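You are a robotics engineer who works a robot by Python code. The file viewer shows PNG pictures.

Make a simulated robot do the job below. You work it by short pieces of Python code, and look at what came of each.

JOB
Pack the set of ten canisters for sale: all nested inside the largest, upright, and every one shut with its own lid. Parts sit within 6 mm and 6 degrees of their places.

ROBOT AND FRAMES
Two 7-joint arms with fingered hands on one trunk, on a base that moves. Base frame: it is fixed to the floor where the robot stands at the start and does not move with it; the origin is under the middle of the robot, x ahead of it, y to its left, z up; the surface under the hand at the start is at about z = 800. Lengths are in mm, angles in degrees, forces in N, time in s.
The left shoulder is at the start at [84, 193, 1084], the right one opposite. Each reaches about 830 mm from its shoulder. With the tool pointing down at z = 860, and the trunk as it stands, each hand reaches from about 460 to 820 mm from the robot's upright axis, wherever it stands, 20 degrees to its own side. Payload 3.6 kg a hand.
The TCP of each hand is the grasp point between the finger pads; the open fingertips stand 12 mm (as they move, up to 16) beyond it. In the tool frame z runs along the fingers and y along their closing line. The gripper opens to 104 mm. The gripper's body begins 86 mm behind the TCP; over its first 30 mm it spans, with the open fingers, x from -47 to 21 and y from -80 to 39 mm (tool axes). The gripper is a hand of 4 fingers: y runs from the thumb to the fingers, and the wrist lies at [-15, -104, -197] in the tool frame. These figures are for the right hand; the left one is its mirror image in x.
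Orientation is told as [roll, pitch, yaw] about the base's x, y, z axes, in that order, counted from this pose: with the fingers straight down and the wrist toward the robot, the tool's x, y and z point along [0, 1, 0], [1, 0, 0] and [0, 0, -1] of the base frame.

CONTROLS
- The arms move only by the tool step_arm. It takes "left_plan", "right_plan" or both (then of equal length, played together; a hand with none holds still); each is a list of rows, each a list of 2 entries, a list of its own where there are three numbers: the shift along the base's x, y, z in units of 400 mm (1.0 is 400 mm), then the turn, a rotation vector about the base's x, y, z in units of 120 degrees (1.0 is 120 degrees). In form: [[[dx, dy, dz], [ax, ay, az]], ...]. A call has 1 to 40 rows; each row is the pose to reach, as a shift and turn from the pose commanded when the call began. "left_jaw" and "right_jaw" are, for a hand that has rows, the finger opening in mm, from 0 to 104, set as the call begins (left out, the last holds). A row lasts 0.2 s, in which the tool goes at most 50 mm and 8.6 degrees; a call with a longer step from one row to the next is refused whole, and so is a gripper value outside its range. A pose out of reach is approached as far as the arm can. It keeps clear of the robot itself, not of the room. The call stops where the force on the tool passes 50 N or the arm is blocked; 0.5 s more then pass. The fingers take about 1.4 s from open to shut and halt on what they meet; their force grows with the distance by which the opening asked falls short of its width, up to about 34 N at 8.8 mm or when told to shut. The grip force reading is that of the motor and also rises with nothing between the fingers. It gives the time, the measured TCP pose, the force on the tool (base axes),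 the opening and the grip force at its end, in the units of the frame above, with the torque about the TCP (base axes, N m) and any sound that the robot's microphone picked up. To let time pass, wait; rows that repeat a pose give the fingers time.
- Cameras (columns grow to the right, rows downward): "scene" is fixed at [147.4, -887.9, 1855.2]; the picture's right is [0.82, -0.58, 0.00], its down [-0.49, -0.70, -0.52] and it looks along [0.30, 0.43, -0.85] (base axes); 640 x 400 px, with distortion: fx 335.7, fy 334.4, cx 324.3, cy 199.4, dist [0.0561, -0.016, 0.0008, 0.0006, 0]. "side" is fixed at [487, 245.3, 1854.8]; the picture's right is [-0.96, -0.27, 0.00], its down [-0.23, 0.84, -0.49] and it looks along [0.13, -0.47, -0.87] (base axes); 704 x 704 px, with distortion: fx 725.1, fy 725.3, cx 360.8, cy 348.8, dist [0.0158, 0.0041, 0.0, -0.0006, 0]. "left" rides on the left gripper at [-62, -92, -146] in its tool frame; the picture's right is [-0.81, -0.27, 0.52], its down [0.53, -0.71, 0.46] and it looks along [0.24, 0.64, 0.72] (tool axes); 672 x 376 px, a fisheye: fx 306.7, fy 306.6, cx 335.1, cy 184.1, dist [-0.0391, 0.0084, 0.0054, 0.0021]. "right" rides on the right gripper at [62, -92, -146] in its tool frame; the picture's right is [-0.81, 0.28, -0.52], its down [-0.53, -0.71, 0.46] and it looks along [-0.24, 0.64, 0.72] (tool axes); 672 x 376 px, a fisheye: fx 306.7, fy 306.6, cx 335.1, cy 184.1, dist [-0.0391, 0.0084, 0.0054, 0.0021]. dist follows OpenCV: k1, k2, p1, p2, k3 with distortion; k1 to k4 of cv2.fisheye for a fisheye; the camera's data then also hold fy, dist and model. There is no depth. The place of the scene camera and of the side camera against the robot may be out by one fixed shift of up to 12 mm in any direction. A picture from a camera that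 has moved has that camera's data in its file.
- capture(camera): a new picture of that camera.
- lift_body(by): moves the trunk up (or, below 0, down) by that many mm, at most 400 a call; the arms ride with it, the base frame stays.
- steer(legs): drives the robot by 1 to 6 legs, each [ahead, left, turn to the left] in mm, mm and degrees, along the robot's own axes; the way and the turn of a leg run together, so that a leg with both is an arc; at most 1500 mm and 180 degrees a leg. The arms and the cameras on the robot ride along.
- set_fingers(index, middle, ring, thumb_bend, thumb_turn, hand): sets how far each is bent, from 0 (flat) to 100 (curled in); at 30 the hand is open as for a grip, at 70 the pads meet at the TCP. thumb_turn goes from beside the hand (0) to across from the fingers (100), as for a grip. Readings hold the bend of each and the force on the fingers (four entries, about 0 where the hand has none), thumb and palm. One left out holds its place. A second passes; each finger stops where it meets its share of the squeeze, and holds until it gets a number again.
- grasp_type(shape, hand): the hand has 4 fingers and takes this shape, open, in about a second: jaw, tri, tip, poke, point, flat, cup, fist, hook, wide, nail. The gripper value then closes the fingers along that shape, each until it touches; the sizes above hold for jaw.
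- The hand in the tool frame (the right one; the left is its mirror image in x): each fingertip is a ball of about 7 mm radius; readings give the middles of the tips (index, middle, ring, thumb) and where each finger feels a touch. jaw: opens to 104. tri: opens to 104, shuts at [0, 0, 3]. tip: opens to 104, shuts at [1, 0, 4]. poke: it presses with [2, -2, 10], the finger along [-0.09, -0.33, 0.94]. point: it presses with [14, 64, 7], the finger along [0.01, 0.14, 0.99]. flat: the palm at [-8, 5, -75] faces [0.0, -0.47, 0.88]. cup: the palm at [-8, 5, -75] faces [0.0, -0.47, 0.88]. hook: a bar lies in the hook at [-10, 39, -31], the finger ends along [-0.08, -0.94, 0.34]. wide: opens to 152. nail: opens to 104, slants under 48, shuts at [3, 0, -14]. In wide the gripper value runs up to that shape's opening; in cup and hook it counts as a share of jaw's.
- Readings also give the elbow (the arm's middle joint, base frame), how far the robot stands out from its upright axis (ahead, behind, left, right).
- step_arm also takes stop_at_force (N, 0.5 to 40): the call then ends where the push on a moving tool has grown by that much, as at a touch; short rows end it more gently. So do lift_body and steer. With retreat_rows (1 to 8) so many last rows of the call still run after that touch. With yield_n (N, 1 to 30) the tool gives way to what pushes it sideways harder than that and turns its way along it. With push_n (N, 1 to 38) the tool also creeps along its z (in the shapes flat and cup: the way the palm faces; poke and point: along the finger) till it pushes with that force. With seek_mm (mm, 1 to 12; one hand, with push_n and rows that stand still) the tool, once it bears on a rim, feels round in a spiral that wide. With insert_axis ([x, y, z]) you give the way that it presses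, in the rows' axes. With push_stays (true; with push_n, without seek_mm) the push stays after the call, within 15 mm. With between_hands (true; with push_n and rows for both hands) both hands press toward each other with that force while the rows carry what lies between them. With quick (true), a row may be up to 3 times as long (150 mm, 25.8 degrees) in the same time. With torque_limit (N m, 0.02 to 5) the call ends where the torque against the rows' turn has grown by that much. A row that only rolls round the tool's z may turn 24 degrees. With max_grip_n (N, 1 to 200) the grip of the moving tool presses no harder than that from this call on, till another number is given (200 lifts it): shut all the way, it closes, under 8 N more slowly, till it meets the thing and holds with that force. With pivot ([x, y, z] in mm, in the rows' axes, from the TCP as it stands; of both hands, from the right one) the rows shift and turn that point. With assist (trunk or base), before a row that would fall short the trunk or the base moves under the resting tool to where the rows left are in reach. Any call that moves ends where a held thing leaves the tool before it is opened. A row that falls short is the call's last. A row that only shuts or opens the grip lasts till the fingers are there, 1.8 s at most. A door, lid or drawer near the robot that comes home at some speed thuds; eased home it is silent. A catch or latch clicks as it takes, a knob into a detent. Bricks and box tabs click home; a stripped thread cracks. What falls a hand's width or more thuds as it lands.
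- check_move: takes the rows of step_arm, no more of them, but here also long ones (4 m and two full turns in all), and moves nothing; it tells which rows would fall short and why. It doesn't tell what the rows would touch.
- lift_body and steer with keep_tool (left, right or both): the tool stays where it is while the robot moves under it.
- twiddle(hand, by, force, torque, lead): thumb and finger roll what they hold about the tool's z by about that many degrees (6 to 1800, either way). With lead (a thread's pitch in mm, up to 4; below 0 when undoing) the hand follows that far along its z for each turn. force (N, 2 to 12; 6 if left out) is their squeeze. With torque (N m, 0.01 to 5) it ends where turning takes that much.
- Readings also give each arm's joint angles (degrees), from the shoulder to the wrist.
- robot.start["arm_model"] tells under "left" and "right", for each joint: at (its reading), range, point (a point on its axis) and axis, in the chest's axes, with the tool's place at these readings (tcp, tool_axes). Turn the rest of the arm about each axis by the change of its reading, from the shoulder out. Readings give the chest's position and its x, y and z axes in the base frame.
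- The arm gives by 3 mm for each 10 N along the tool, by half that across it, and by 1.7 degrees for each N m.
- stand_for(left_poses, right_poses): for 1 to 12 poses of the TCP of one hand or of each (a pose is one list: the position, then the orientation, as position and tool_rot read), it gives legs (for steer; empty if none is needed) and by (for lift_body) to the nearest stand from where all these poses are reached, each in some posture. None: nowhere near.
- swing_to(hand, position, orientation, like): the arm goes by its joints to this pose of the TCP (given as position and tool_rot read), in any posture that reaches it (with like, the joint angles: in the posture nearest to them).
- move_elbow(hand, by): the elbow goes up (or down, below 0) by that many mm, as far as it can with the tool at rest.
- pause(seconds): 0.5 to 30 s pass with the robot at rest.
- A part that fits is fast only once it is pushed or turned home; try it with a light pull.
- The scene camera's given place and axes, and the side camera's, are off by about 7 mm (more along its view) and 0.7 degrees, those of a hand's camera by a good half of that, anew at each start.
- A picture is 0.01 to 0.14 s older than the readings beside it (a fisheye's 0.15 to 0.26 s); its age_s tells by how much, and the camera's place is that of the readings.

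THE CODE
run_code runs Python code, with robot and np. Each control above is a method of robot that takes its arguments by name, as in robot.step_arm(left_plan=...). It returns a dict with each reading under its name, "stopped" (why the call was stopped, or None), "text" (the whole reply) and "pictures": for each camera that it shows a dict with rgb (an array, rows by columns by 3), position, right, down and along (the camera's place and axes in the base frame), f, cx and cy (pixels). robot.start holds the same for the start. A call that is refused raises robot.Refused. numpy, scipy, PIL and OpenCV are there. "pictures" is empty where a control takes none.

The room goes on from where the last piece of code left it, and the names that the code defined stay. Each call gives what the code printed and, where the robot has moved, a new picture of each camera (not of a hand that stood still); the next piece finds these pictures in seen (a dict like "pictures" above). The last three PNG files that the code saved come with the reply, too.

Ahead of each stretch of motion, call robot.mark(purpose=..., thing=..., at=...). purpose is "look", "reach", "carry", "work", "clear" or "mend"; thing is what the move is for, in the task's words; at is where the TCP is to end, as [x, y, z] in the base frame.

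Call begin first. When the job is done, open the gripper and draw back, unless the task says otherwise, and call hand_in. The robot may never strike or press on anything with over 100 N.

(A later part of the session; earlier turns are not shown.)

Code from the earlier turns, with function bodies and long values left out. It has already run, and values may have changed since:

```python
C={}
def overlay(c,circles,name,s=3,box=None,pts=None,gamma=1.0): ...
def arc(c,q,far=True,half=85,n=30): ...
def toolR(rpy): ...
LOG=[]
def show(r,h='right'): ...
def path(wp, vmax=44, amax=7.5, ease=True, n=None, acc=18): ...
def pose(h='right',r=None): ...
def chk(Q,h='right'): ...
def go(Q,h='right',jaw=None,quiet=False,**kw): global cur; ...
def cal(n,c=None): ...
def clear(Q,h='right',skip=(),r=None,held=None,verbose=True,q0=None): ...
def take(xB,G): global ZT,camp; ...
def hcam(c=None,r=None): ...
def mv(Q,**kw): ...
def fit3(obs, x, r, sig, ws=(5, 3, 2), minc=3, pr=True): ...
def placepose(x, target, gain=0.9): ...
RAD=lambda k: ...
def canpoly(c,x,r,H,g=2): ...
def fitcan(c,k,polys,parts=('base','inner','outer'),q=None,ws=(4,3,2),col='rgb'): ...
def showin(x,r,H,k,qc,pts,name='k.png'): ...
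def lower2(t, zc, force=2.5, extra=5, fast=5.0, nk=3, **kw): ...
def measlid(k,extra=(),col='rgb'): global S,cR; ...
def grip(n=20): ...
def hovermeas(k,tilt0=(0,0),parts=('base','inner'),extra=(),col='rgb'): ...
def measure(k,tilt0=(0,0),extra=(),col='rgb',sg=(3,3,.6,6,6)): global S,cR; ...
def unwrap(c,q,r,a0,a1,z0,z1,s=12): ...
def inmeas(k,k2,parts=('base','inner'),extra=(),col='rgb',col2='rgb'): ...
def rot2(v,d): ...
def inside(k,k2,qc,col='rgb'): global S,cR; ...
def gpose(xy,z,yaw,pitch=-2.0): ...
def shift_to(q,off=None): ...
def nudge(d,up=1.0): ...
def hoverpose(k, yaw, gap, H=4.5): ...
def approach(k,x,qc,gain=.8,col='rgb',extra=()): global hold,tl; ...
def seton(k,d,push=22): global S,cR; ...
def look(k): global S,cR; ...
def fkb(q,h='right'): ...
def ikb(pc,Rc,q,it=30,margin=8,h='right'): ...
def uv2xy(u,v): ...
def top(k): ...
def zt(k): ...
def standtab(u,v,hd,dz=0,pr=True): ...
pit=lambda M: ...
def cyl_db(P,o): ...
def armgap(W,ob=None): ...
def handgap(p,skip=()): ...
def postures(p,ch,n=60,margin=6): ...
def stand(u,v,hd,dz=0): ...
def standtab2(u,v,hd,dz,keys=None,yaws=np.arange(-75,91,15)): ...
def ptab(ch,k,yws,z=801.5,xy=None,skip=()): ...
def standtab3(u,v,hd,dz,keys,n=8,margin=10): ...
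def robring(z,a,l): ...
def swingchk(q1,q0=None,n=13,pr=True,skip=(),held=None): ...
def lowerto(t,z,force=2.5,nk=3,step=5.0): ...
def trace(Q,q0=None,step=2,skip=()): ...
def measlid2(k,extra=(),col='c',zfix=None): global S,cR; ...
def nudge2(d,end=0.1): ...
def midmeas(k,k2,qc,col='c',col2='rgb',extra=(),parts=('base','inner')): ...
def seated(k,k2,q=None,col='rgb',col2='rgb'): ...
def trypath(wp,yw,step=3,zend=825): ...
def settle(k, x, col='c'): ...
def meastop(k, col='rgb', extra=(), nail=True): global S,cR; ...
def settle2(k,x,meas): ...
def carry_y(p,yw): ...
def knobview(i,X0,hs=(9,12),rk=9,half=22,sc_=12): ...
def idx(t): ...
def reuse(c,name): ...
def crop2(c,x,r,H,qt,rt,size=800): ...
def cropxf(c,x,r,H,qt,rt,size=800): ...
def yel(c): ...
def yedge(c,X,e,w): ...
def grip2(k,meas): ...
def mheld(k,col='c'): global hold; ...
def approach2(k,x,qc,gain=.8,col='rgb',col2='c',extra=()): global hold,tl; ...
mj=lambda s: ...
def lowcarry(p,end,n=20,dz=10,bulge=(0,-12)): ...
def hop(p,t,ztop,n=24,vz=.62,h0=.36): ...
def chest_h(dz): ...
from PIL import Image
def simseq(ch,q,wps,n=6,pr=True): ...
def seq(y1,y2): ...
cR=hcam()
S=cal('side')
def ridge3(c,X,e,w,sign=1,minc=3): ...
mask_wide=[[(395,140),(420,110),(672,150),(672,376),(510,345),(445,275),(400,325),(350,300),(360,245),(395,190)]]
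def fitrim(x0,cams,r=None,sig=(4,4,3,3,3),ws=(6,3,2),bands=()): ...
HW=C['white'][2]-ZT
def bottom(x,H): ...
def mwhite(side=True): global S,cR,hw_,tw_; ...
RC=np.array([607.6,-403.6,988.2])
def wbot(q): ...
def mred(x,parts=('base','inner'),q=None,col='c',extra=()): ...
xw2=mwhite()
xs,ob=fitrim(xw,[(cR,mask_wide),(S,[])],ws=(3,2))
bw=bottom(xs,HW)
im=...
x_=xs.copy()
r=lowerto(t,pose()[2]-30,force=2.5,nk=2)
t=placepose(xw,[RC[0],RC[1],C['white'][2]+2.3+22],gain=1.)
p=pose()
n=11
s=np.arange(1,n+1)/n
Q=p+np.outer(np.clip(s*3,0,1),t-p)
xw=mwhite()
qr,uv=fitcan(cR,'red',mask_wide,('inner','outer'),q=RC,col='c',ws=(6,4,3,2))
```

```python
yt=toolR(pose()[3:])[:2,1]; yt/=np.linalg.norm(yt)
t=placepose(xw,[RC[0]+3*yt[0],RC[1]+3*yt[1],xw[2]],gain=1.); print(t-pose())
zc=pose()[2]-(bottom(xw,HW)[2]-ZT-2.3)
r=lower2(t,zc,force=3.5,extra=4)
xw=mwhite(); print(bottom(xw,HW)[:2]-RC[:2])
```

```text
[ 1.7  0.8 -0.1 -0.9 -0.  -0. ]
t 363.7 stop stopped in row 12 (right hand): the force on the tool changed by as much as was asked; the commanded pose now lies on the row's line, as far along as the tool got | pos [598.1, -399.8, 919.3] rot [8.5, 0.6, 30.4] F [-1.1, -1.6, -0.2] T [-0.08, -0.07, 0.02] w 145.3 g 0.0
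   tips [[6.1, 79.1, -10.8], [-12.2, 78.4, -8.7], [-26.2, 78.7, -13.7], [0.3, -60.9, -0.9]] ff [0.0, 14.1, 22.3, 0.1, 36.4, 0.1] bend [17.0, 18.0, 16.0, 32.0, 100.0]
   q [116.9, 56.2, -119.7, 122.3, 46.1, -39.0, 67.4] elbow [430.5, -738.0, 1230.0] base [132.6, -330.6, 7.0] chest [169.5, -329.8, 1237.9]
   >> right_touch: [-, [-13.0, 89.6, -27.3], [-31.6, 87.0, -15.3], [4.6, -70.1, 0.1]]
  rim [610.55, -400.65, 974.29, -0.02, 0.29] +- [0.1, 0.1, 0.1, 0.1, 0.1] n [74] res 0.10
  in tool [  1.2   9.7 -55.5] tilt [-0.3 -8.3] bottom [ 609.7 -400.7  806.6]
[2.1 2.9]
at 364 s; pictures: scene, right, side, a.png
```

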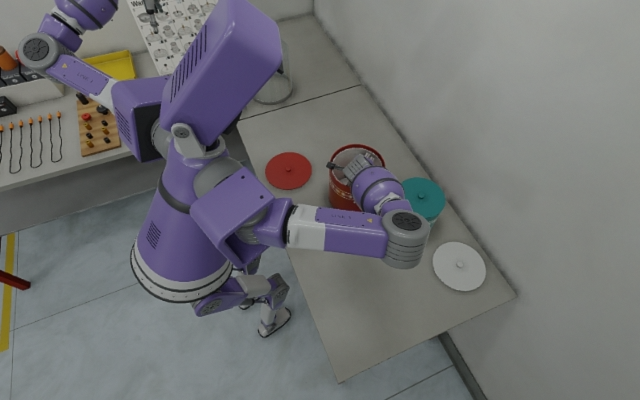

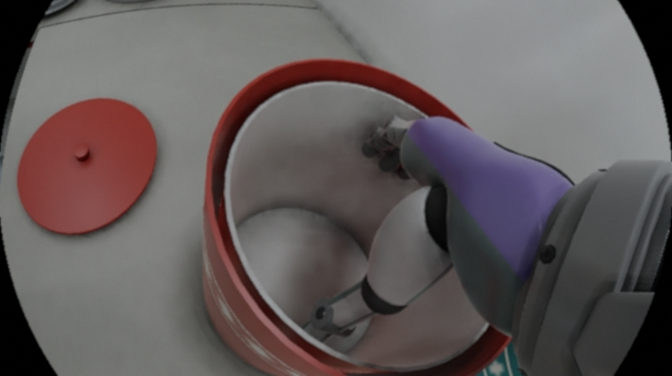

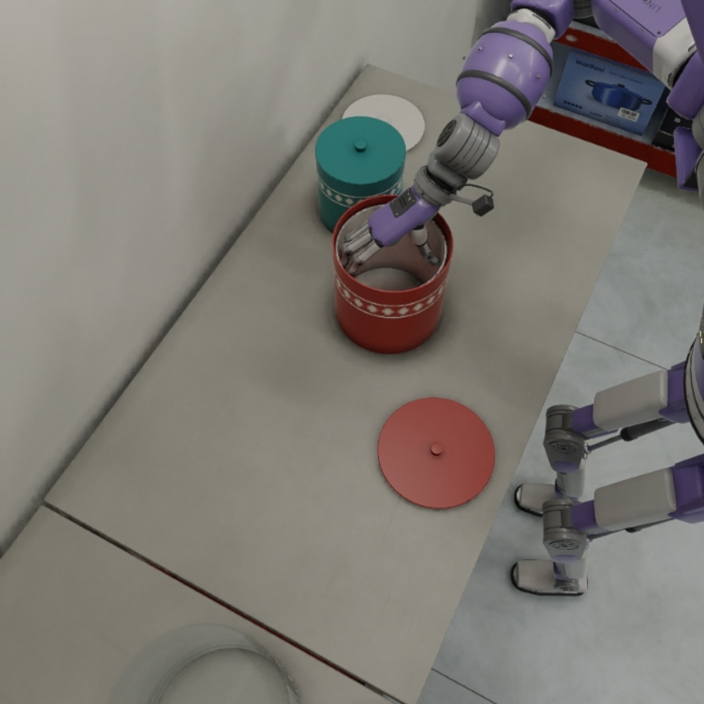

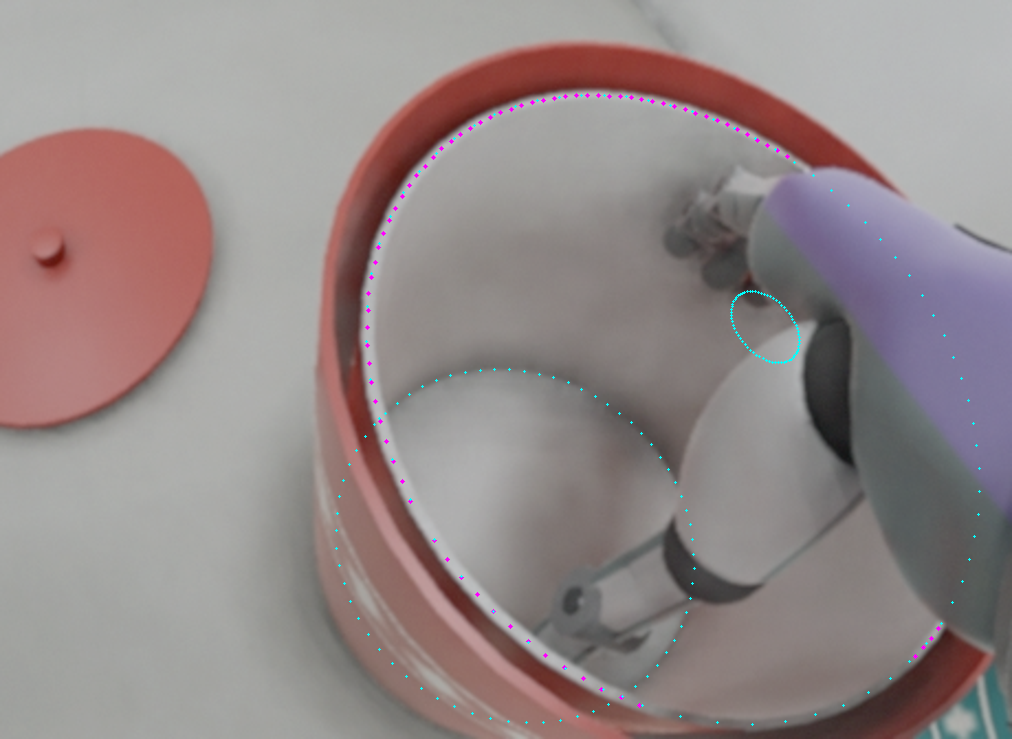

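```python
robot.mark(purpose='clear',thing='white canister',at=[600.,-399.,1030.])
xt=np.array([-yt[1],yt[0]]); p=pose(); d=np.r_[3.8*yt-1.2*xt,0,0,0,0]
go([p+.6*d,p+d,p+d,p+d],jaw=121)
hw_=np.array([1.2,2.5,-55.]); xw=mwhite()
def fitredrim(q=None,polys=None,zs=.01):
    q=RC if q is None else q; polys=mask_wide if polys is None else polys; x0=np.r_[q,0,0]
    x,ob=fit3([(cR,'c',polys,arc(cR,x0,True,105,70),0,0)],x0,RAD('red'),[3,3,zs,.01,.01],ws=(6,3,2)); return x,ob
xr,ob=fitredrim(zs=1); print('white-red',xw[:2]-xr[:2],xw[2]-xr[2])
showin(xw,RAD('white'),0,'red',xr[:3],ob[0][2])
```

```text
t 364.9 stop None | pos [601.9, -401.2, 918.7] rot [8.6, 0.6, 30.4] F [0.9, 0.2, 0.5] T [0.01, 0.0, -0.01] w 122.2 g 0.1
   tips [[6.3, 63.6, -1.1], [-11.2, 65.9, 0.1], [-26.7, 67.9, -4.8], [0.3, -63.6, -2.2]] ff [0.0, 0.1, 0.0, 0.0, 0.0, 0.0] bend [29.0, 27.0, 25.0, 5.0, 99.0]
   q [116.9, 55.8, -119.7, 121.3, 46.7, -38.4, 66.8] elbow [436.6, -732.5, 1234.1] base [132.6, -330.6, 7.0] chest [169.5, -329.8, 1237.9]
   >> left_mean force: [-0.25, 0.26, -0.06]
   >> right_mean force: [0.24, 0.14, -0.21]
  rim [607.96, -404.45, 974.68, -0.09, 0.21] +- [0.1, 0.1, 0.1, 0.1, 0.1] n [71] res 0.11
  in tool [  2.6   3.  -56.3] tilt [-0.4 -8.5] bottom [ 607.3 -404.7  806.9]
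  fit3 [608.05, -402.84, 988.78, 0.0, 0.0] +- [0.2, 0.1, 0.1, 0.0, 0.0] n [34] res 0.12
white-red [-0.1 -1.6] -14.098558679824464
at 365 s; pictures: scene, right, side, a.png, k.png
```

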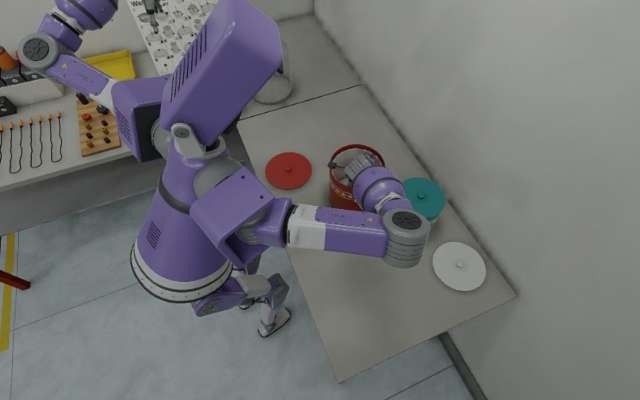

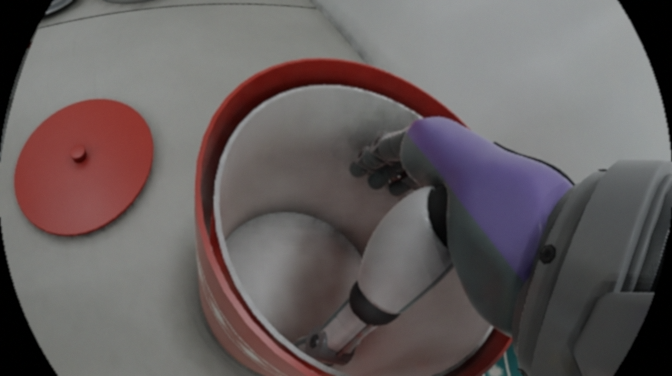

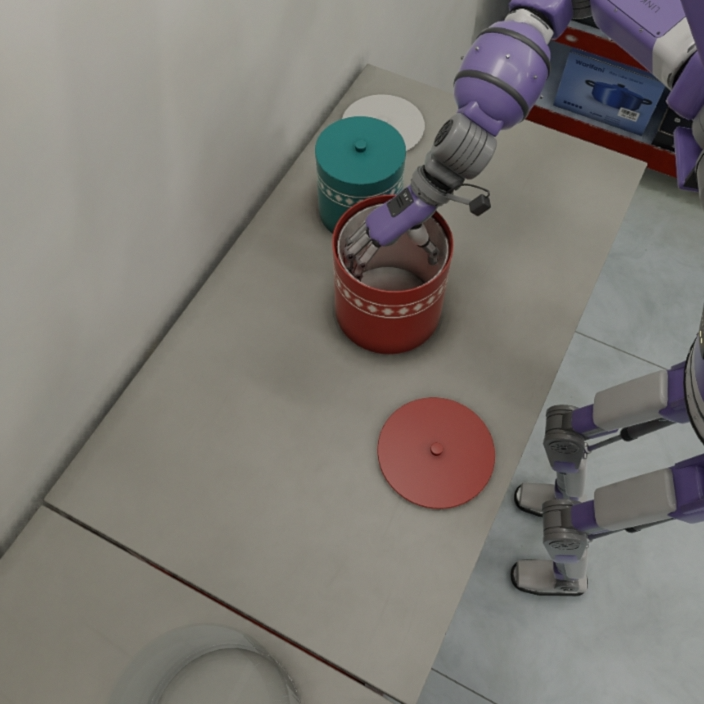

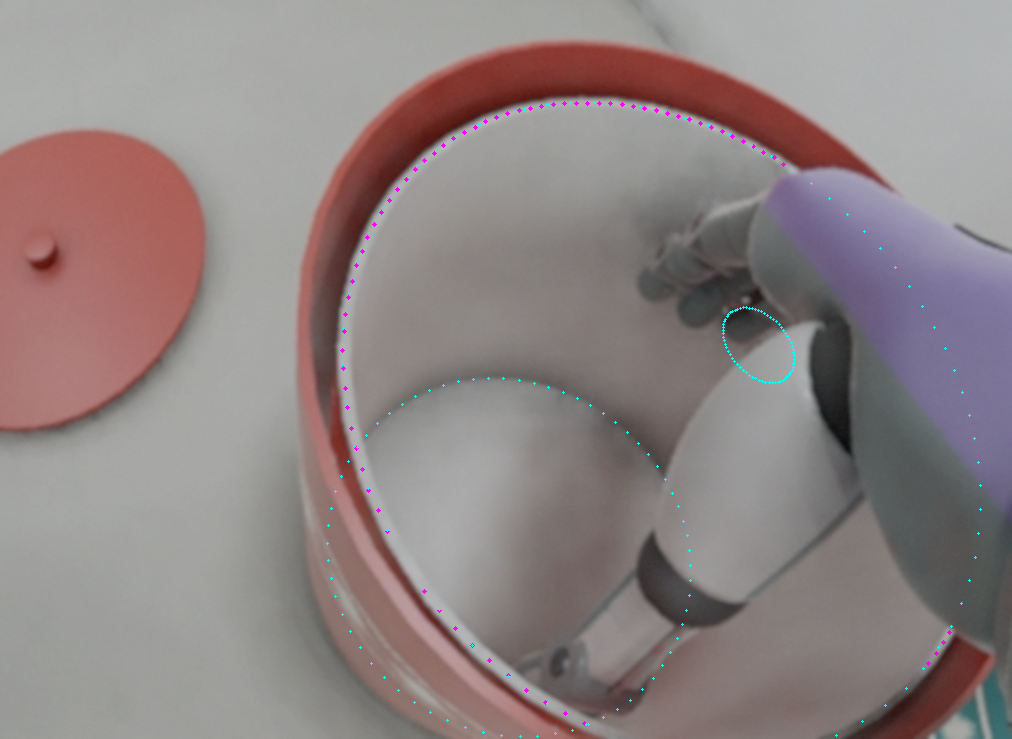

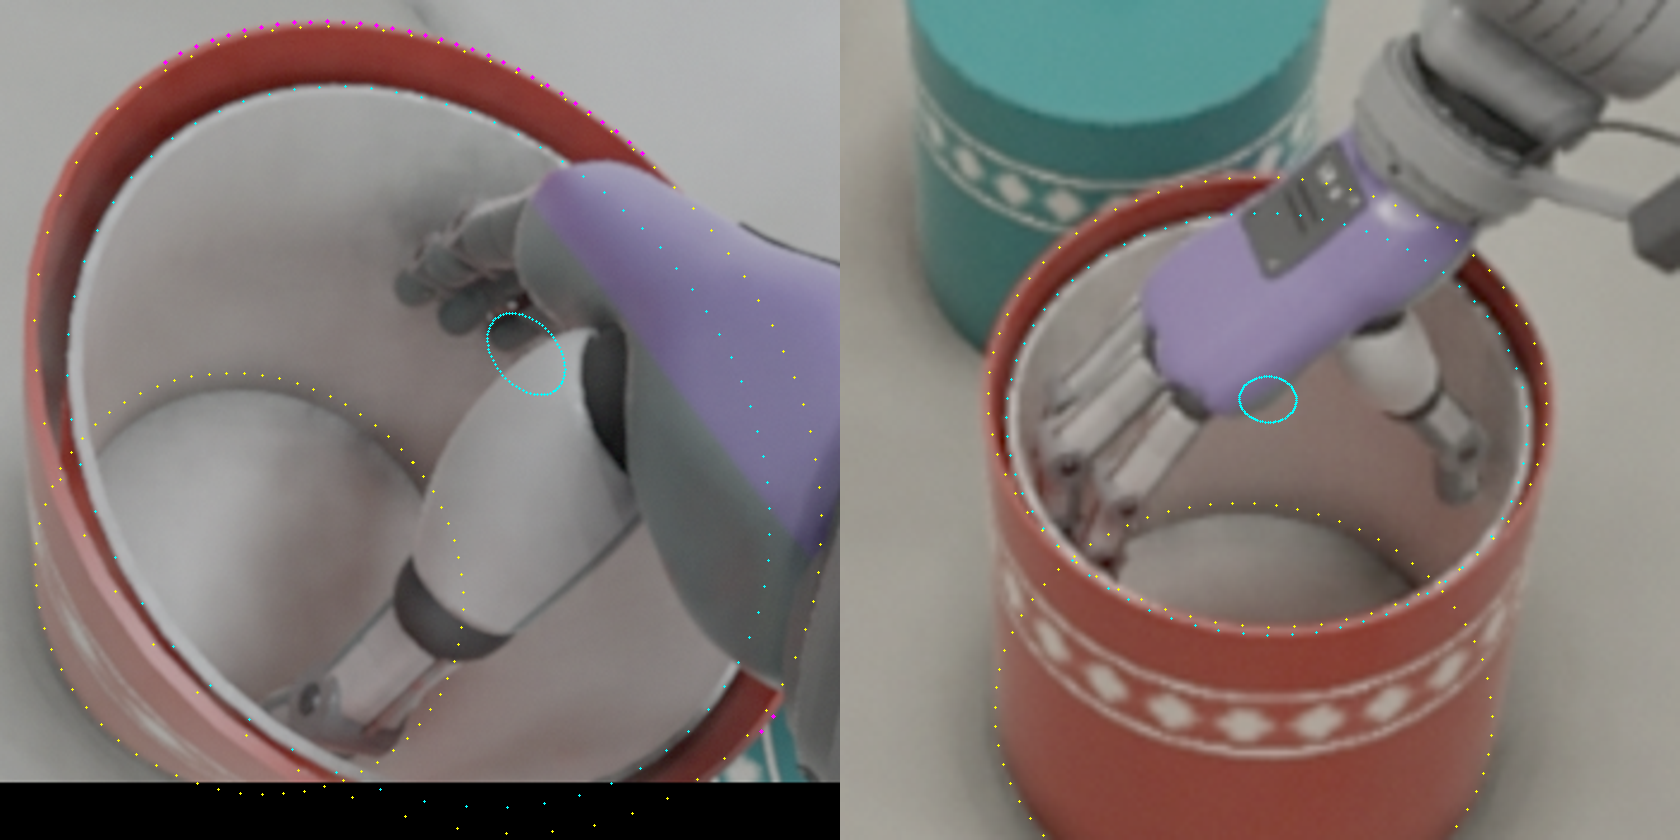

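```python
p=pose()
Q=path([p,np.r_[p[:2]+[1,-1],945,p[3:]],[606,-406,990,5,0,30],[614,-420,1022,2,-1,30]],acc=12); Q=np.vstack([p[None],Q])
mv(Q,jaw=90)
cur=robot.grasp_type(shape='nail',hand='right'); show(cur,'right')
cR=hcam(); S=cal('side')
xw,ob=fitrim([608,-404.4,973.6,0,0],[(cR,mask_wide)],sig=(3,3,1,.1,.1),ws=(4,3,2)); xr,ob2=fitredrim(zs=1); print('white-red',xw[:2]-xr[:2],xw[2]-xr[2])
showin(xw,RAD('white'),0,'red',xr[:3],np.vstack([ob[0][2],ob2[0][2]]),'a.png')
tg=gpose(C['teal'][:2],975,30); p=pose()
robot.mark(purpose='reach',thing='teal canister with the smaller ones inside',at=[float(tg[0]),float(tg[1]),953.])
Q=path([p,np.r_[tg[:2]+[-35,62],1020,tg[3:]],np.r_[tg[:2]+[-4,7],995,tg[3:]],tg],acc=12)
clear(Q,skip=('teal',)); chk(Q)
```

```text
t 367.4 stop None | pos [613.5, -420.4, 1022.2] rot [1.9, -1.0, 29.9] F [-0.3, -0.5, 0.0] T [0.0, 0.02, -0.02] w 89.1 g 0.0
   tips [[5.6, 52.6, 4.1], [-11.3, 51.1, 4.2], [-27.4, 52.1, 0.4], [-0.4, -53.3, 3.0]] ff [0.0, 0.1, 0.0, 0.1, 0.1, 0.0] bend [36.0, 35.0, 35.0, 36.0, 98.0]
   q [132.9, 59.4, -117.0, 127.1, 62.1, -49.9, 57.1] elbow [415.3, -751.0, 1278.5] base [132.6, -330.6, 7.0] chest [169.6, -329.8, 1237.4]
t 368.3 stop None | pos [613.7, -420.2, 1021.7] rot [1.7, -0.8, 29.9] F [-0.2, -1.4, 0.3] T [0.01, 0.01, 0.04] w 98.5 g 0.0
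   tips [[1.2, 58.1, 2.0], [-9.8, -3.3, -44.3], [-25.0, -6.6, -49.3], [0.3, -59.5, 1.0]] ff [0.1, 0.0, 0.0, 0.1, 0.1, 0.0] bend [31.0, 91.0, 92.0, 30.0, 97.0]
   q [132.9, 59.3, -117.0, 127.0, 62.1, -50.0, 57.2] elbow [415.3, -751.0, 1278.5] base [132.6, -330.6, 7.0] chest [169.7, -329.8, 1237.4]
  rim [608.03, -405.0, 974.42, 0.0, 0.02] +- [0.1, 0.1, 0.2, 0.1, 0.1] n [93] res 0.08
  fit3 [607.63, -403.67, 989.65, 0.0, 0.0] +- [0.2, 0.1, 0.1, 0.0, 0.0] n [48] res 0.10
white-red [ 0.4 -1.3] -15.23017859266804
rows 9 ikerr 0.1 {'hand': (39, 'red', 1), 'fore': (163, 'teal', 8), 'upper': (343, 'red', 0)} q [ 129.   70. -122.   97.   92.  -34.    3.] elbow [ 374. -786. 1251.]
check: every row is in reach
at 368 s; pictures: scene, right, side, a.png
```

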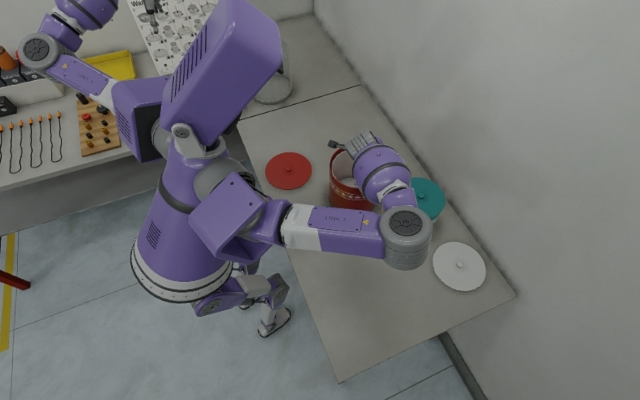

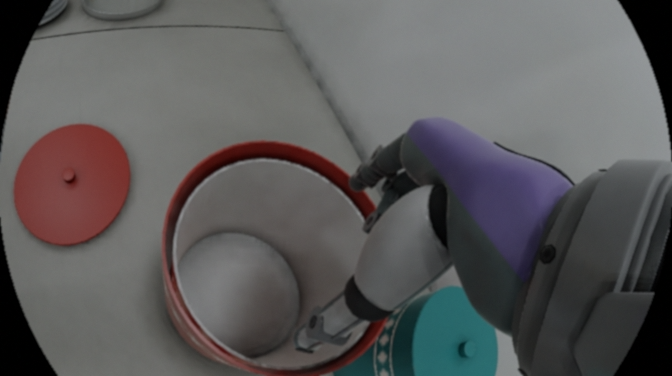

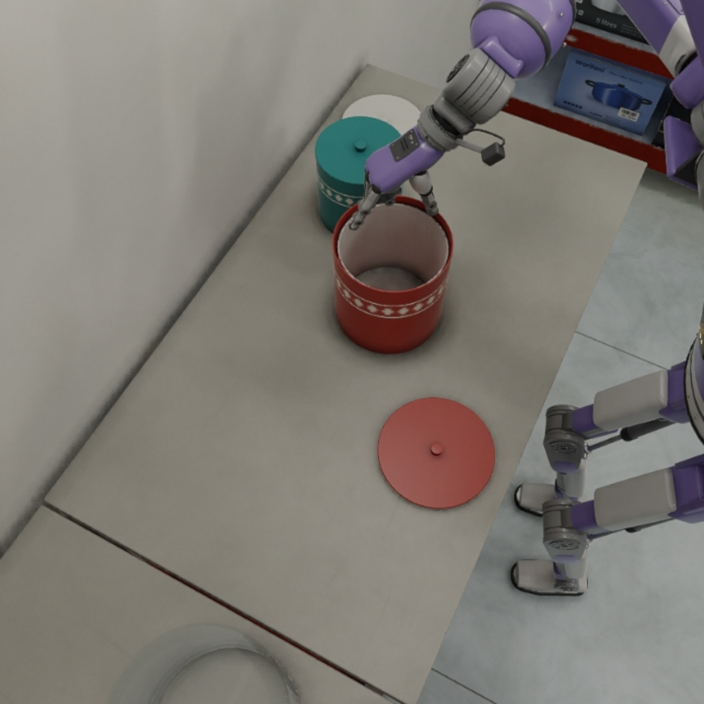

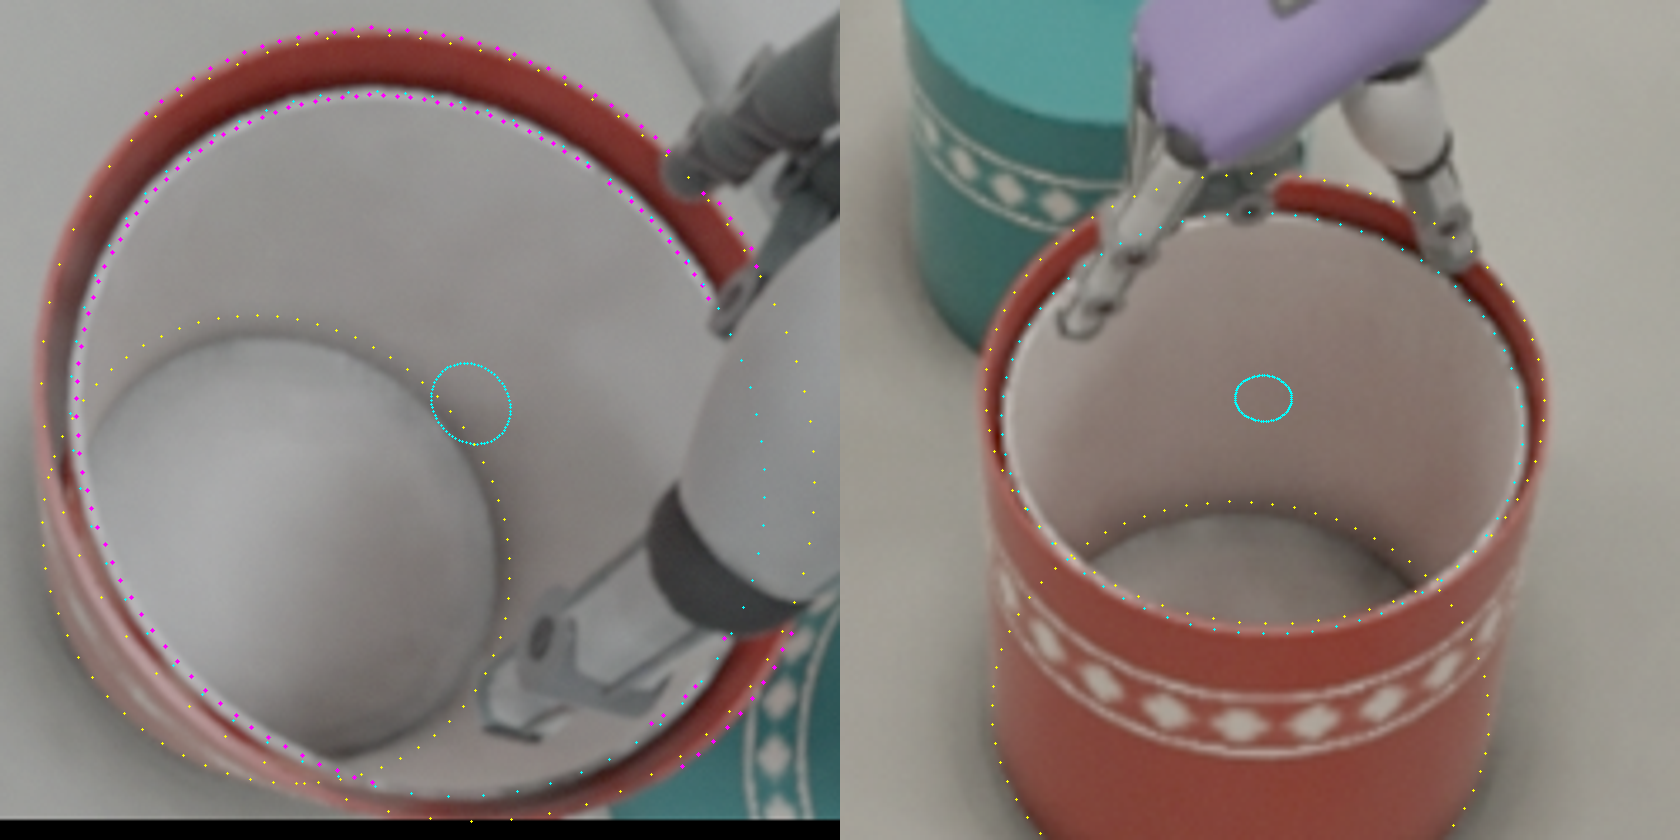

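```python
C['white']=[608.0,-404.9,973.6,C['white'][3]]; OFFW=np.array([.4,-1.3])
mv(np.vstack([Q,Q[-1:]]),jaw=26)
x=meastop('teal',col='c')
```

```text
t 370.7 stop None | pos [711.8, -597.2, 976.2] rot [0.3, -2.2, 30.1] F [0.0, -0.4, 0.7] T [0.03, -0.01, -0.01] w 26.0 g 0.0
   tips [[2.0, 20.9, -14.2], [-9.2, -3.8, -46.9], [-25.5, -7.2, -55.3], [2.0, -20.6, -14.7]] ff [0.1, 0.0, 0.0, 0.0, 0.1, 0.0] bend [71.0, 93.0, 95.0, 50.0, 100.0]
   q [129.0, 70.4, -122.4, 96.7, 92.8, -33.8, 1.8] elbow [369.6, -785.7, 1252.5] base [132.6, -330.6, 7.0] chest [169.6, -329.8, 1237.7]
  fit3 [710.47, -596.51, 955.52, 0.05, -0.04] +- [0.1, 0.1, 0.1, 0.1, 0.0] n [77, 46] res 0.13
  in tool [ 1.2 -1.6 20.6] tilt [ 2.1 -0.3] shift [ 0.3 -0.4]
at 371 s; pictures: scene, right, side, k.png
```

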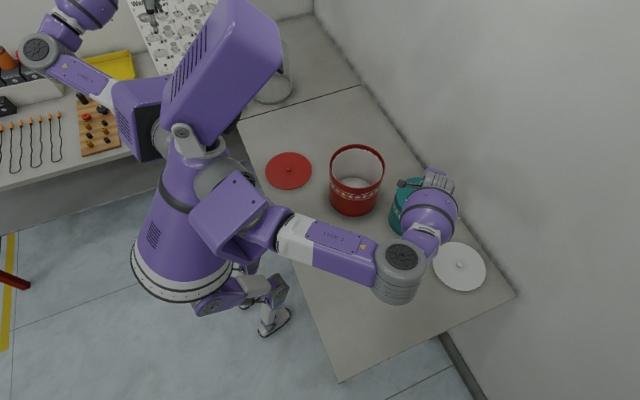

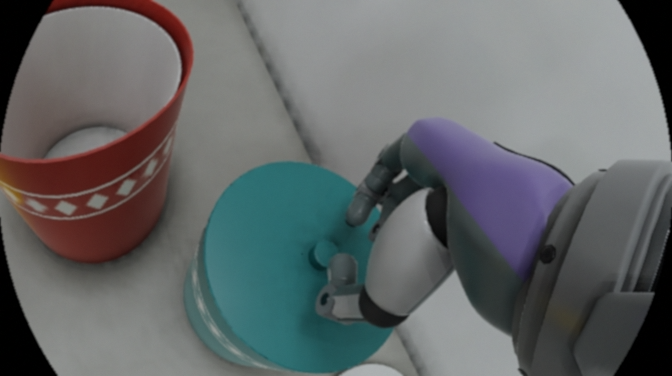

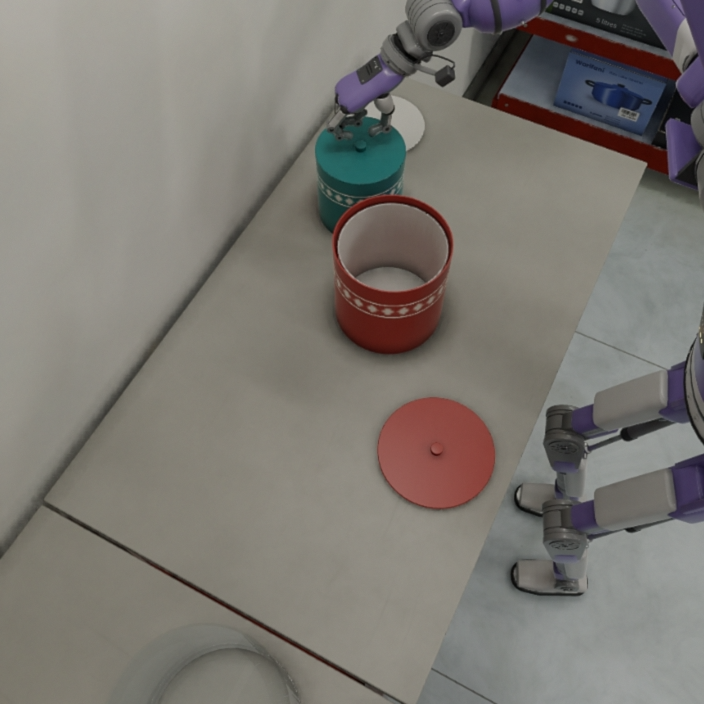

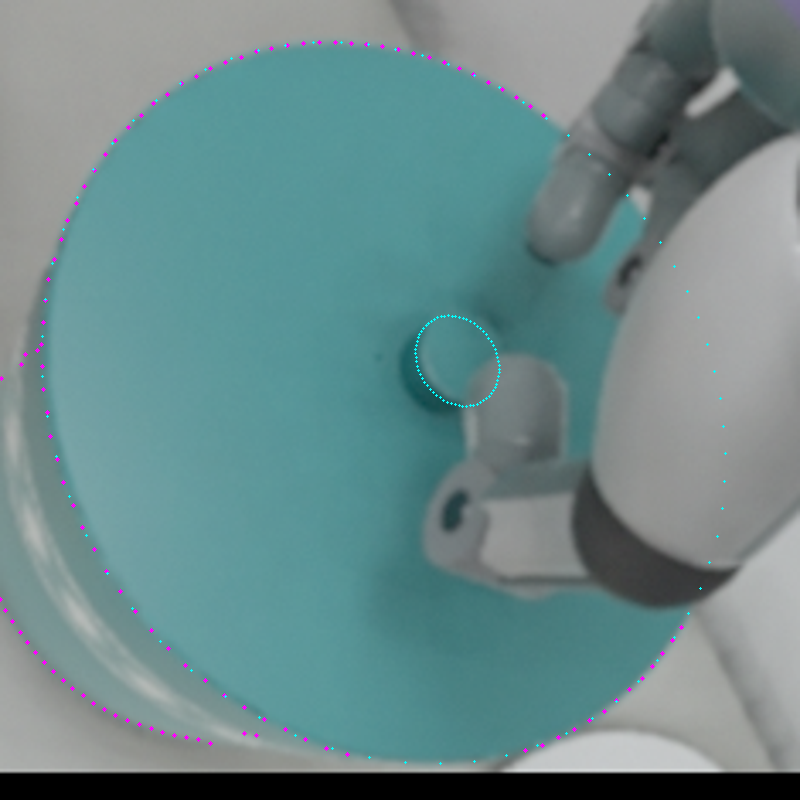

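```python
mt=lambda k:meastop(k,col='c')
x=settle2('teal',x,mt)
print()
for r in LOG:
    if 295<r['time']<321: print(r['time'],r['right_position'],r['right_force'],'w',r['right_width'],'g',r['right_grasp_force'],r['right_fingertips'][0],r['right_fingertips'][3],r['right_finger forces'][0],r['right_finger forces'][4],[l for l in r['text'].split('\n') if 'right_touch' in l],r['stopped'])
```

```text
None [ 711.7 -597.6  951.     0.3   -2.2   30.1] [0.2, 0.3, -0.4] [0.1, 0.0, 0.0, 0.0, 0.0, 0.0]
  fit3 [710.42, -596.82, 955.39, 0.08, -0.0] +- [0.0, 0.1, 0.1, 0.1, 0.0] n [78, 43] res 0.13
  in tool [ 1.3 -0.5 -4.4] tilt [ 2.2 -0.2] shift [ 0.4 -0.3]
t 373.6 stop stopped in row 5 (right hand): the force on the tool changed by as much as was asked; the commanded pose now lies on the row's line, as far along as the tool got | pos [712.1, -598.4, 950.2] rot [0.3, -2.2, 30.1] F [-0.3, -0.5, -0.2] T [0.01, 0.01, 0.03] w 26.2 g 0.0
   tips [[2.0, 20.9, -14.2], [-9.2, -3.8, -46.9], [-25.5, -7.2, -55.3], [2.0, -20.6, -14.7]] ff [0.0, 0.1, 0.0, 0.0, 0.3, 0.0] bend [71.0, 93.0, 95.0, 50.0, 100.0]
   q [125.0, 69.4, -122.6, 95.3, 91.7, -30.0, 2.0] elbow [377.7, -780.6, 1242.9] base [132.6, -330.6, 7.0] chest [169.6, -329.7, 1237.6]
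   >> right_touch: [-, -, -, [0.9, -21.7, -6.8]]
  fit3 [710.62, -597.65, 956.92, 0.12, -0.05] +- [0.0, 0.1, 0.1, 0.1, 0.0] n [78, 44] res 0.14
  in tool [ 1.4 -0.6 -6.7] tilt [ 2.1 -0.2] shift [ 0.2 -0.3]

297.1 [890.7, -54.7, 801.4] [0.4, 0.0, -0.6] w 25.4 g 0.0 [2.0, 20.2, -14.2] [1.5, -20.5, -15.0] 0.0 0.3 ['right_touch: [-, -, -, [1.5, -21.2, -6.7]]'] stopped in row 6 (right hand): the force on the tool changed by as much as was asked; the commanded pose now lies on the row's line, as far along as the tool got
297.9 [889.3, -54.9, 801.1] [0.5, -0.2, 1.4] w 26.0 g 0.0 [2.0, 20.2, -14.2] [1.5, -20.5, -15.0] 0.1 0.0 [] None
300.1 [889.5, -53.6, 801.9] [-1.3, -0.1, 2.1] w 12.4 g 12.9 [3.4, 12.0, -13.0] [2.8, -14.7, -15.0] 14.0 14.8 ['right_touch: [[3.1, 7.9, -11.1], -, -, [1.6, -10.0, -13.1]]'] None
305.0 [370.6, -607.1, 976.6] [0.1, 0.0, -0.9] w 12.2 g 13.1 [3.4, 12.0, -13.0] [2.8, -14.7, -15.0] 12.3 12.1 ['right_touch: [[3.1, 10.0, -12.0], -, -, [3.1, -10.5, -12.9]]'] None
306.1 [371.8, -606.1, 958.2] [0.2, -0.1, -0.1] w 12.2 g 12.5 [3.4, 12.0, -13.0] [2.8, -14.7, -15.0] 12.2 12.2 ['right_touch: [[2.9, 9.2, -12.5], -, -, [3.0, -9.8, -13.5]]'] None
308.4 [372.7, -608.4, 949.6] [0.5, -0.5, 0.6] w 12.2 g 13.0 [3.4, 12.0, -13.0] [2.8, -14.7, -15.0] 12.7 13.1 ['right_touch: [[3.2, 8.4, -11.9], -, -, [3.4, -9.7, -13.3]]'] stopped in row 9 (right hand): the force on the tool changed by as much as was asked; the commanded pose now lies on the row's line, as far along as the tool got
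309.6 [373.0, -606.4, 948.5] [-4.1, -2.6, 19.9] w 13.5 g 19.5 [2.9, 13.2, -14.2] [2.6, -15.2, -16.3] 33.9 36.5 ['right_touch: [[2.4, 10.0, -9.5], -, -, [2.0, -11.3, -9.6]]'] None
311.2 [372.7, -608.0, 959.5] [-0.5, 0.2, -10.1] w 10.5 g 19.7 [5.2, 12.5, -13.1] [3.1, -15.6, -13.7] 15.5 15.0 ['right_touch: [[3.6, 8.0, -10.5], -, -, [3.0, -10.2, -12.8]]'] None
319.6 [713.8, -599.1, 976.7] [0.3, -0.2, 0.0] w 0.0 g 4.1 [4.0, 5.5, -13.6] [3.6, -8.0, -14.7] 0.1 0.0 [] stopped in row 21 (right hand): the held thing left the tool; the commanded pose is now the measured one
at 374 s; pictures: scene, right, side, k.png
```

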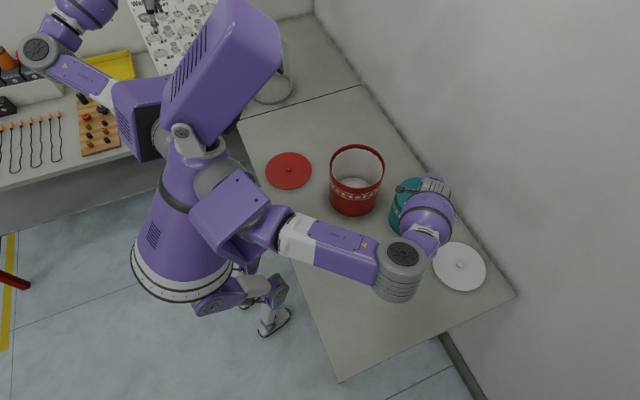

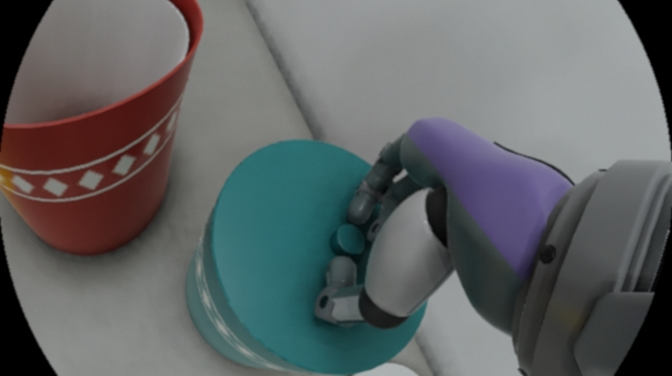

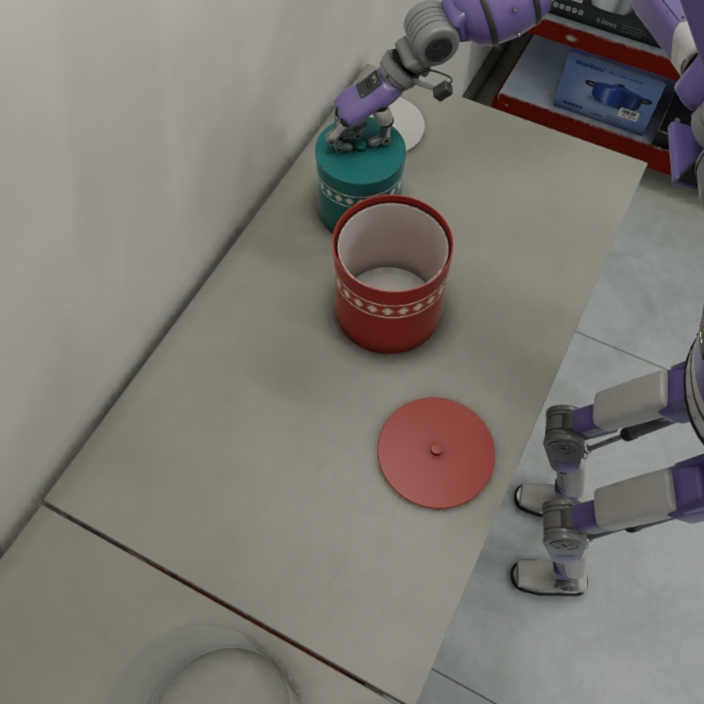

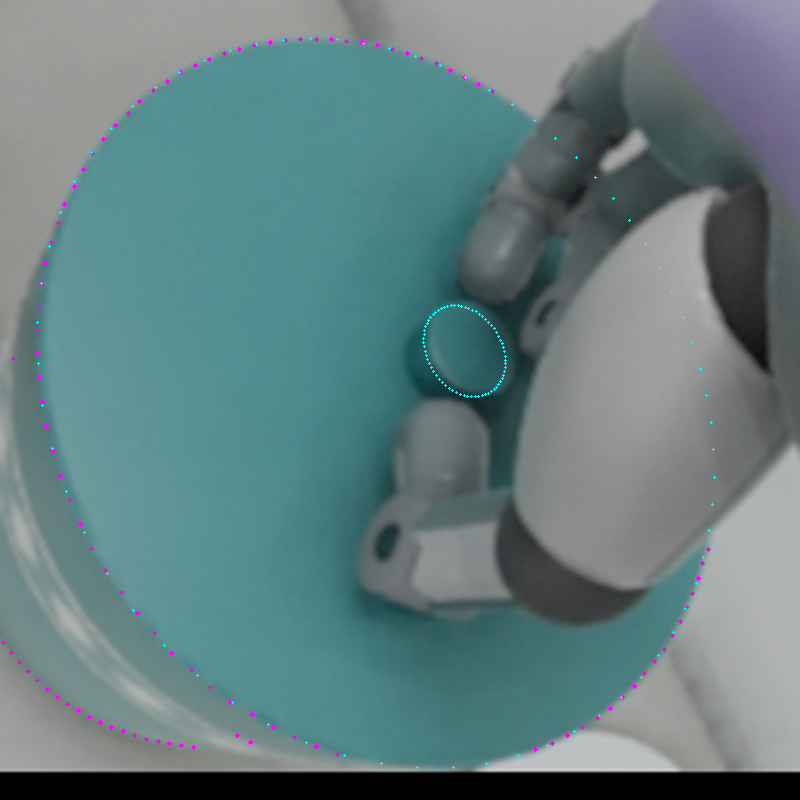

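```python
for r in LOG:
    if r.get('right_shape')=='nail' and 5<r['right_width']<18 and (r['right_force'][2]<-2.5 or r['right_force'][2]>10):
        print(r['time'],'Fz',r['right_force'][2],'w',r['right_width'],'g',r['right_grasp_force'],r['right_fingertips'][0],r['right_fingertips'][3],r['right_finger forces'][0],r['right_finger forces'][4],[l[13:] for l in r['text'].split('\n') if 'right_touch' in l],r['right_tool_rot'][:2])
```

```text
80.0 Fz 12.7 w 13.2 g 20.6 [4.9, 12.2, -14.7] [4.3, -14.8, -16.1] 20.4 31.2 ['[[2.3, 9.4, -9.8], -, -, [2.7, -11.8, -10.7]]'] [-2.9, -2.9]
112.2 Fz 15.5 w 13.3 g 20.6 [3.6, 14.3, -14.3] [0.5, -14.5, -17.4] 20.7 39.5 ['[[3.3, 9.1, -12.4], -, -, [0.3, -13.1, -10.5]]'] [-0.2, -3.0]
113.5 Fz 23.4 w 14.0 g 19.7 [3.7, 13.0, -13.4] [2.4, -15.3, -15.8] 31.9 45.4 ['[[5.9, 11.4, -9.9], -, -, [3.1, -12.2, -9.8]]'] [0.1, -2.0]
144.9 Fz 19.9 w 13.4 g 19.3 [4.7, 13.2, -13.9] [2.8, -15.0, -16.0] 26.9 36.6 ['[[3.3, 9.9, -10.1], -, -, [2.1, -12.1, -9.9]]'] [-1.6, -2.7]
152.1 Fz -2.7 w 11.4 g 20.0 [3.3, 13.1, -13.4] [3.1, -14.5, -15.5] 17.8 17.9 ['[[2.5, 9.3, -12.9], -, -, [3.4, -10.1, -11.6]]'] [-1.5, -2.0]
183.9 Fz 21.1 w 12.5 g 19.6 [5.4, 13.3, -13.8] [6.0, -15.8, -15.9] 26.1 36.7 ['[[6.4, 8.9, -10.8], -, -, [4.6, -11.6, -9.7]]'] [-1.0, -2.6]
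185.4 Fz -4.2 w 11.2 g 19.9 [6.1, 13.2, -13.5] [3.3, -15.6, -15.1] 18.0 18.0 ['[[5.0, 9.6, -11.6], -, -, [3.7, -9.9, -12.7]]'] [-1.5, -2.3]
187.7 Fz -3.7 w 11.1 g 20.3 [6.3, 12.0, -12.3] [4.5, -15.1, -15.1] 17.7 17.9 ['[[6.0, 8.3, -12.5], -, -, [5.9, -9.8, -11.5]]'] [-0.6, -3.1]
192.8 Fz -4.4 w 10.4 g 19.6 [7.1, 12.2, -12.6] [8.0, -14.8, -15.0] 18.1 18.0 ['[[9.3, 8.0, -11.0], -, -, [6.7, -10.2, -12.8]]'] [-2.2, -2.4]
195.9 Fz -2.9 w 10.4 g 20.1 [7.1, 12.2, -12.6] [8.0, -14.8, -15.0] 18.4 18.5 ['[[8.3, 8.7, -10.7], -, -, [6.9, -9.5, -12.4]]'] [-2.2, -2.4]
220.7 Fz 21.6 w 14.0 g 19.8 [2.9, 13.9, -13.8] [1.9, -14.9, -15.7] 25.8 32.3 ['[[2.4, 9.7, -10.2], -, -, [2.4, -11.3, -10.5]]'] [-1.3, -3.1]
222.1 Fz -4.8 w 11.4 g 19.8 [2.6, 12.4, -13.3] [2.1, -15.3, -14.5] 16.6 16.5 ['[[2.1, 9.5, -10.9], -, -, [2.1, -9.6, -13.1]]'] [-2.0, -2.7]
225.9 Fz -4.9 w 11.1 g 19.7 [2.6, 12.4, -13.3] [2.6, -14.9, -14.3] 16.5 16.6 ['[[1.5, 8.2, -10.7], -, -, [1.5, -9.6, -12.9]]'] [-2.1, -2.5]
232.6 Fz -5.2 w 11.2 g 20.4 [2.6, 12.4, -13.3] [2.6, -14.9, -14.3] 17.3 17.2 ['[[2.5, 8.5, -11.4], -, -, [2.0, -10.5, -12.3]]'] [-2.8, -3.0]
236.0 Fz -4.6 w 11.2 g 19.8 [2.6, 12.4, -13.3] [2.6, -14.9, -14.3] 18.3 18.6 ['[[2.1, 9.6, -11.5], -, -, [2.1, -9.5, -12.4]]'] [-2.8, -3.0]
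258.2 Fz 20.8 w 12.7 g 19.8 [3.0, 12.6, -13.8] [5.1, -15.6, -16.0] 26.8 38.1 ['[[3.1, 9.0, -11.0], -, -, [2.5, -10.7, -10.6]]'] [-2.8, -3.0]
272.1 Fz -7.4 w 10.6 g 20.3 [2.9, 13.4, -13.1] [2.1, -14.7, -13.8] 16.6 16.3 ['[[2.0, 8.2, -11.0], -, -, [2.3, -10.3, -13.4]]'] [-0.1, -1.7]
277.6 Fz -7.4 w 9.0 g 20.1 [3.5, 11.8, -13.4] [3.3, -15.4, -12.6] 15.1 15.2 ['[[3.4, 7.0, -7.6], -, -, [3.0, -10.9, -5.9]]'] [-0.6, -2.7]
280.6 Fz -7.4 w 9.1 g 19.8 [3.7, 12.5, -12.5] [2.4, -15.7, -13.4] 15.9 16.3 ['[[3.3, 7.4, -7.1], -, -, [2.1, -9.9, -7.0]]'] [-0.6, -2.7]
282.9 Fz -7.7 w 9.1 g 20.1 [3.7, 12.5, -12.5] [4.1, -16.1, -14.4] 16.4 16.7 ['[[3.6, 8.2, -6.5], -, -, [2.3, -10.8, -6.9]]'] [-0.6, -2.7]
285.6 Fz -5.4 w 9.7 g 20.1 [3.7, 12.5, -12.5] [3.6, -15.2, -13.8] 18.6 18.8 ['[[3.1, 8.3, -7.3], -, -, [3.4, -11.1, -7.4]]'] [-0.6, -2.7]
309.6 Fz 19.9 w 13.5 g 19.5 [2.9, 13.2, -14.2] [2.6, -15.2, -16.3] 33.9 36.5 ['[[2.4, 10.0, -9.5], -, -, [2.0, -11.3, -9.6]]'] [-0.3, -2.5]
311.2 Fz -10.1 w 10.5 g 19.7 [5.2, 12.5, -13.1] [3.1, -15.6, -13.7] 15.5 15.0 ['[[3.6, 8.0, -10.5], -, -, [3.0, -10.2, -12.8]]'] [-0.3, -2.5]
at 374 s; pictures: none, as the robot has not moved
```

```python
p=pose(); R=toolR(p[3:]); d=np.r_[-0.8*R[:2,0],0,0,0,0]
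go([p+d]*4,jaw=0,max_grip_n=9,push_n=3)
x=meastop('teal',col='c',nail=False)
```

```text
t 375.7 stop None | pos [713.1, -598.9, 949.2] rot [0.2, -2.2, 30.0] F [0.1, -1.6, 2.2] T [-0.04, 0.02, -0.02] w 13.7 g 9.2
   tips [[2.9, 14.3, -14.3], [-9.4, -2.4, -58.0], [-25.4, -5.5, -65.3], [3.1, -15.2, -15.5]] ff [8.1, 0.1, 0.1, 0.0, 9.1, 0.0] bend [73.0, 100.0, 100.0, 50.0, 100.0]
   q [124.8, 69.4, -122.5, 95.3, 91.7, -29.9, 1.9] elbow [377.7, -780.6, 1242.9] base [132.6, -330.6, 7.0] chest [169.4, -329.6, 1237.6]
   >> left_mean force: [-0.26, -0.17, -0.07]
   >> right_mean force: [0.38, 0.8, 4.18]
   >> right_touch: [[3.0, 9.9, -12.8], -, -, [3.5, -9.9, -13.4]]
  fit3 [711.85, -597.68, 956.48, -0.04, 0.04] +- [0.0, 0.1, 0.1, 0.1, 0.0] n [79, 44] res 0.14
  in tool [ 1.7 -0.2 -7.3] tilt [ 2.3 -0.2] shift [0.4 0.2]
at 376 s; pictures: scene, right, side, k.png
```

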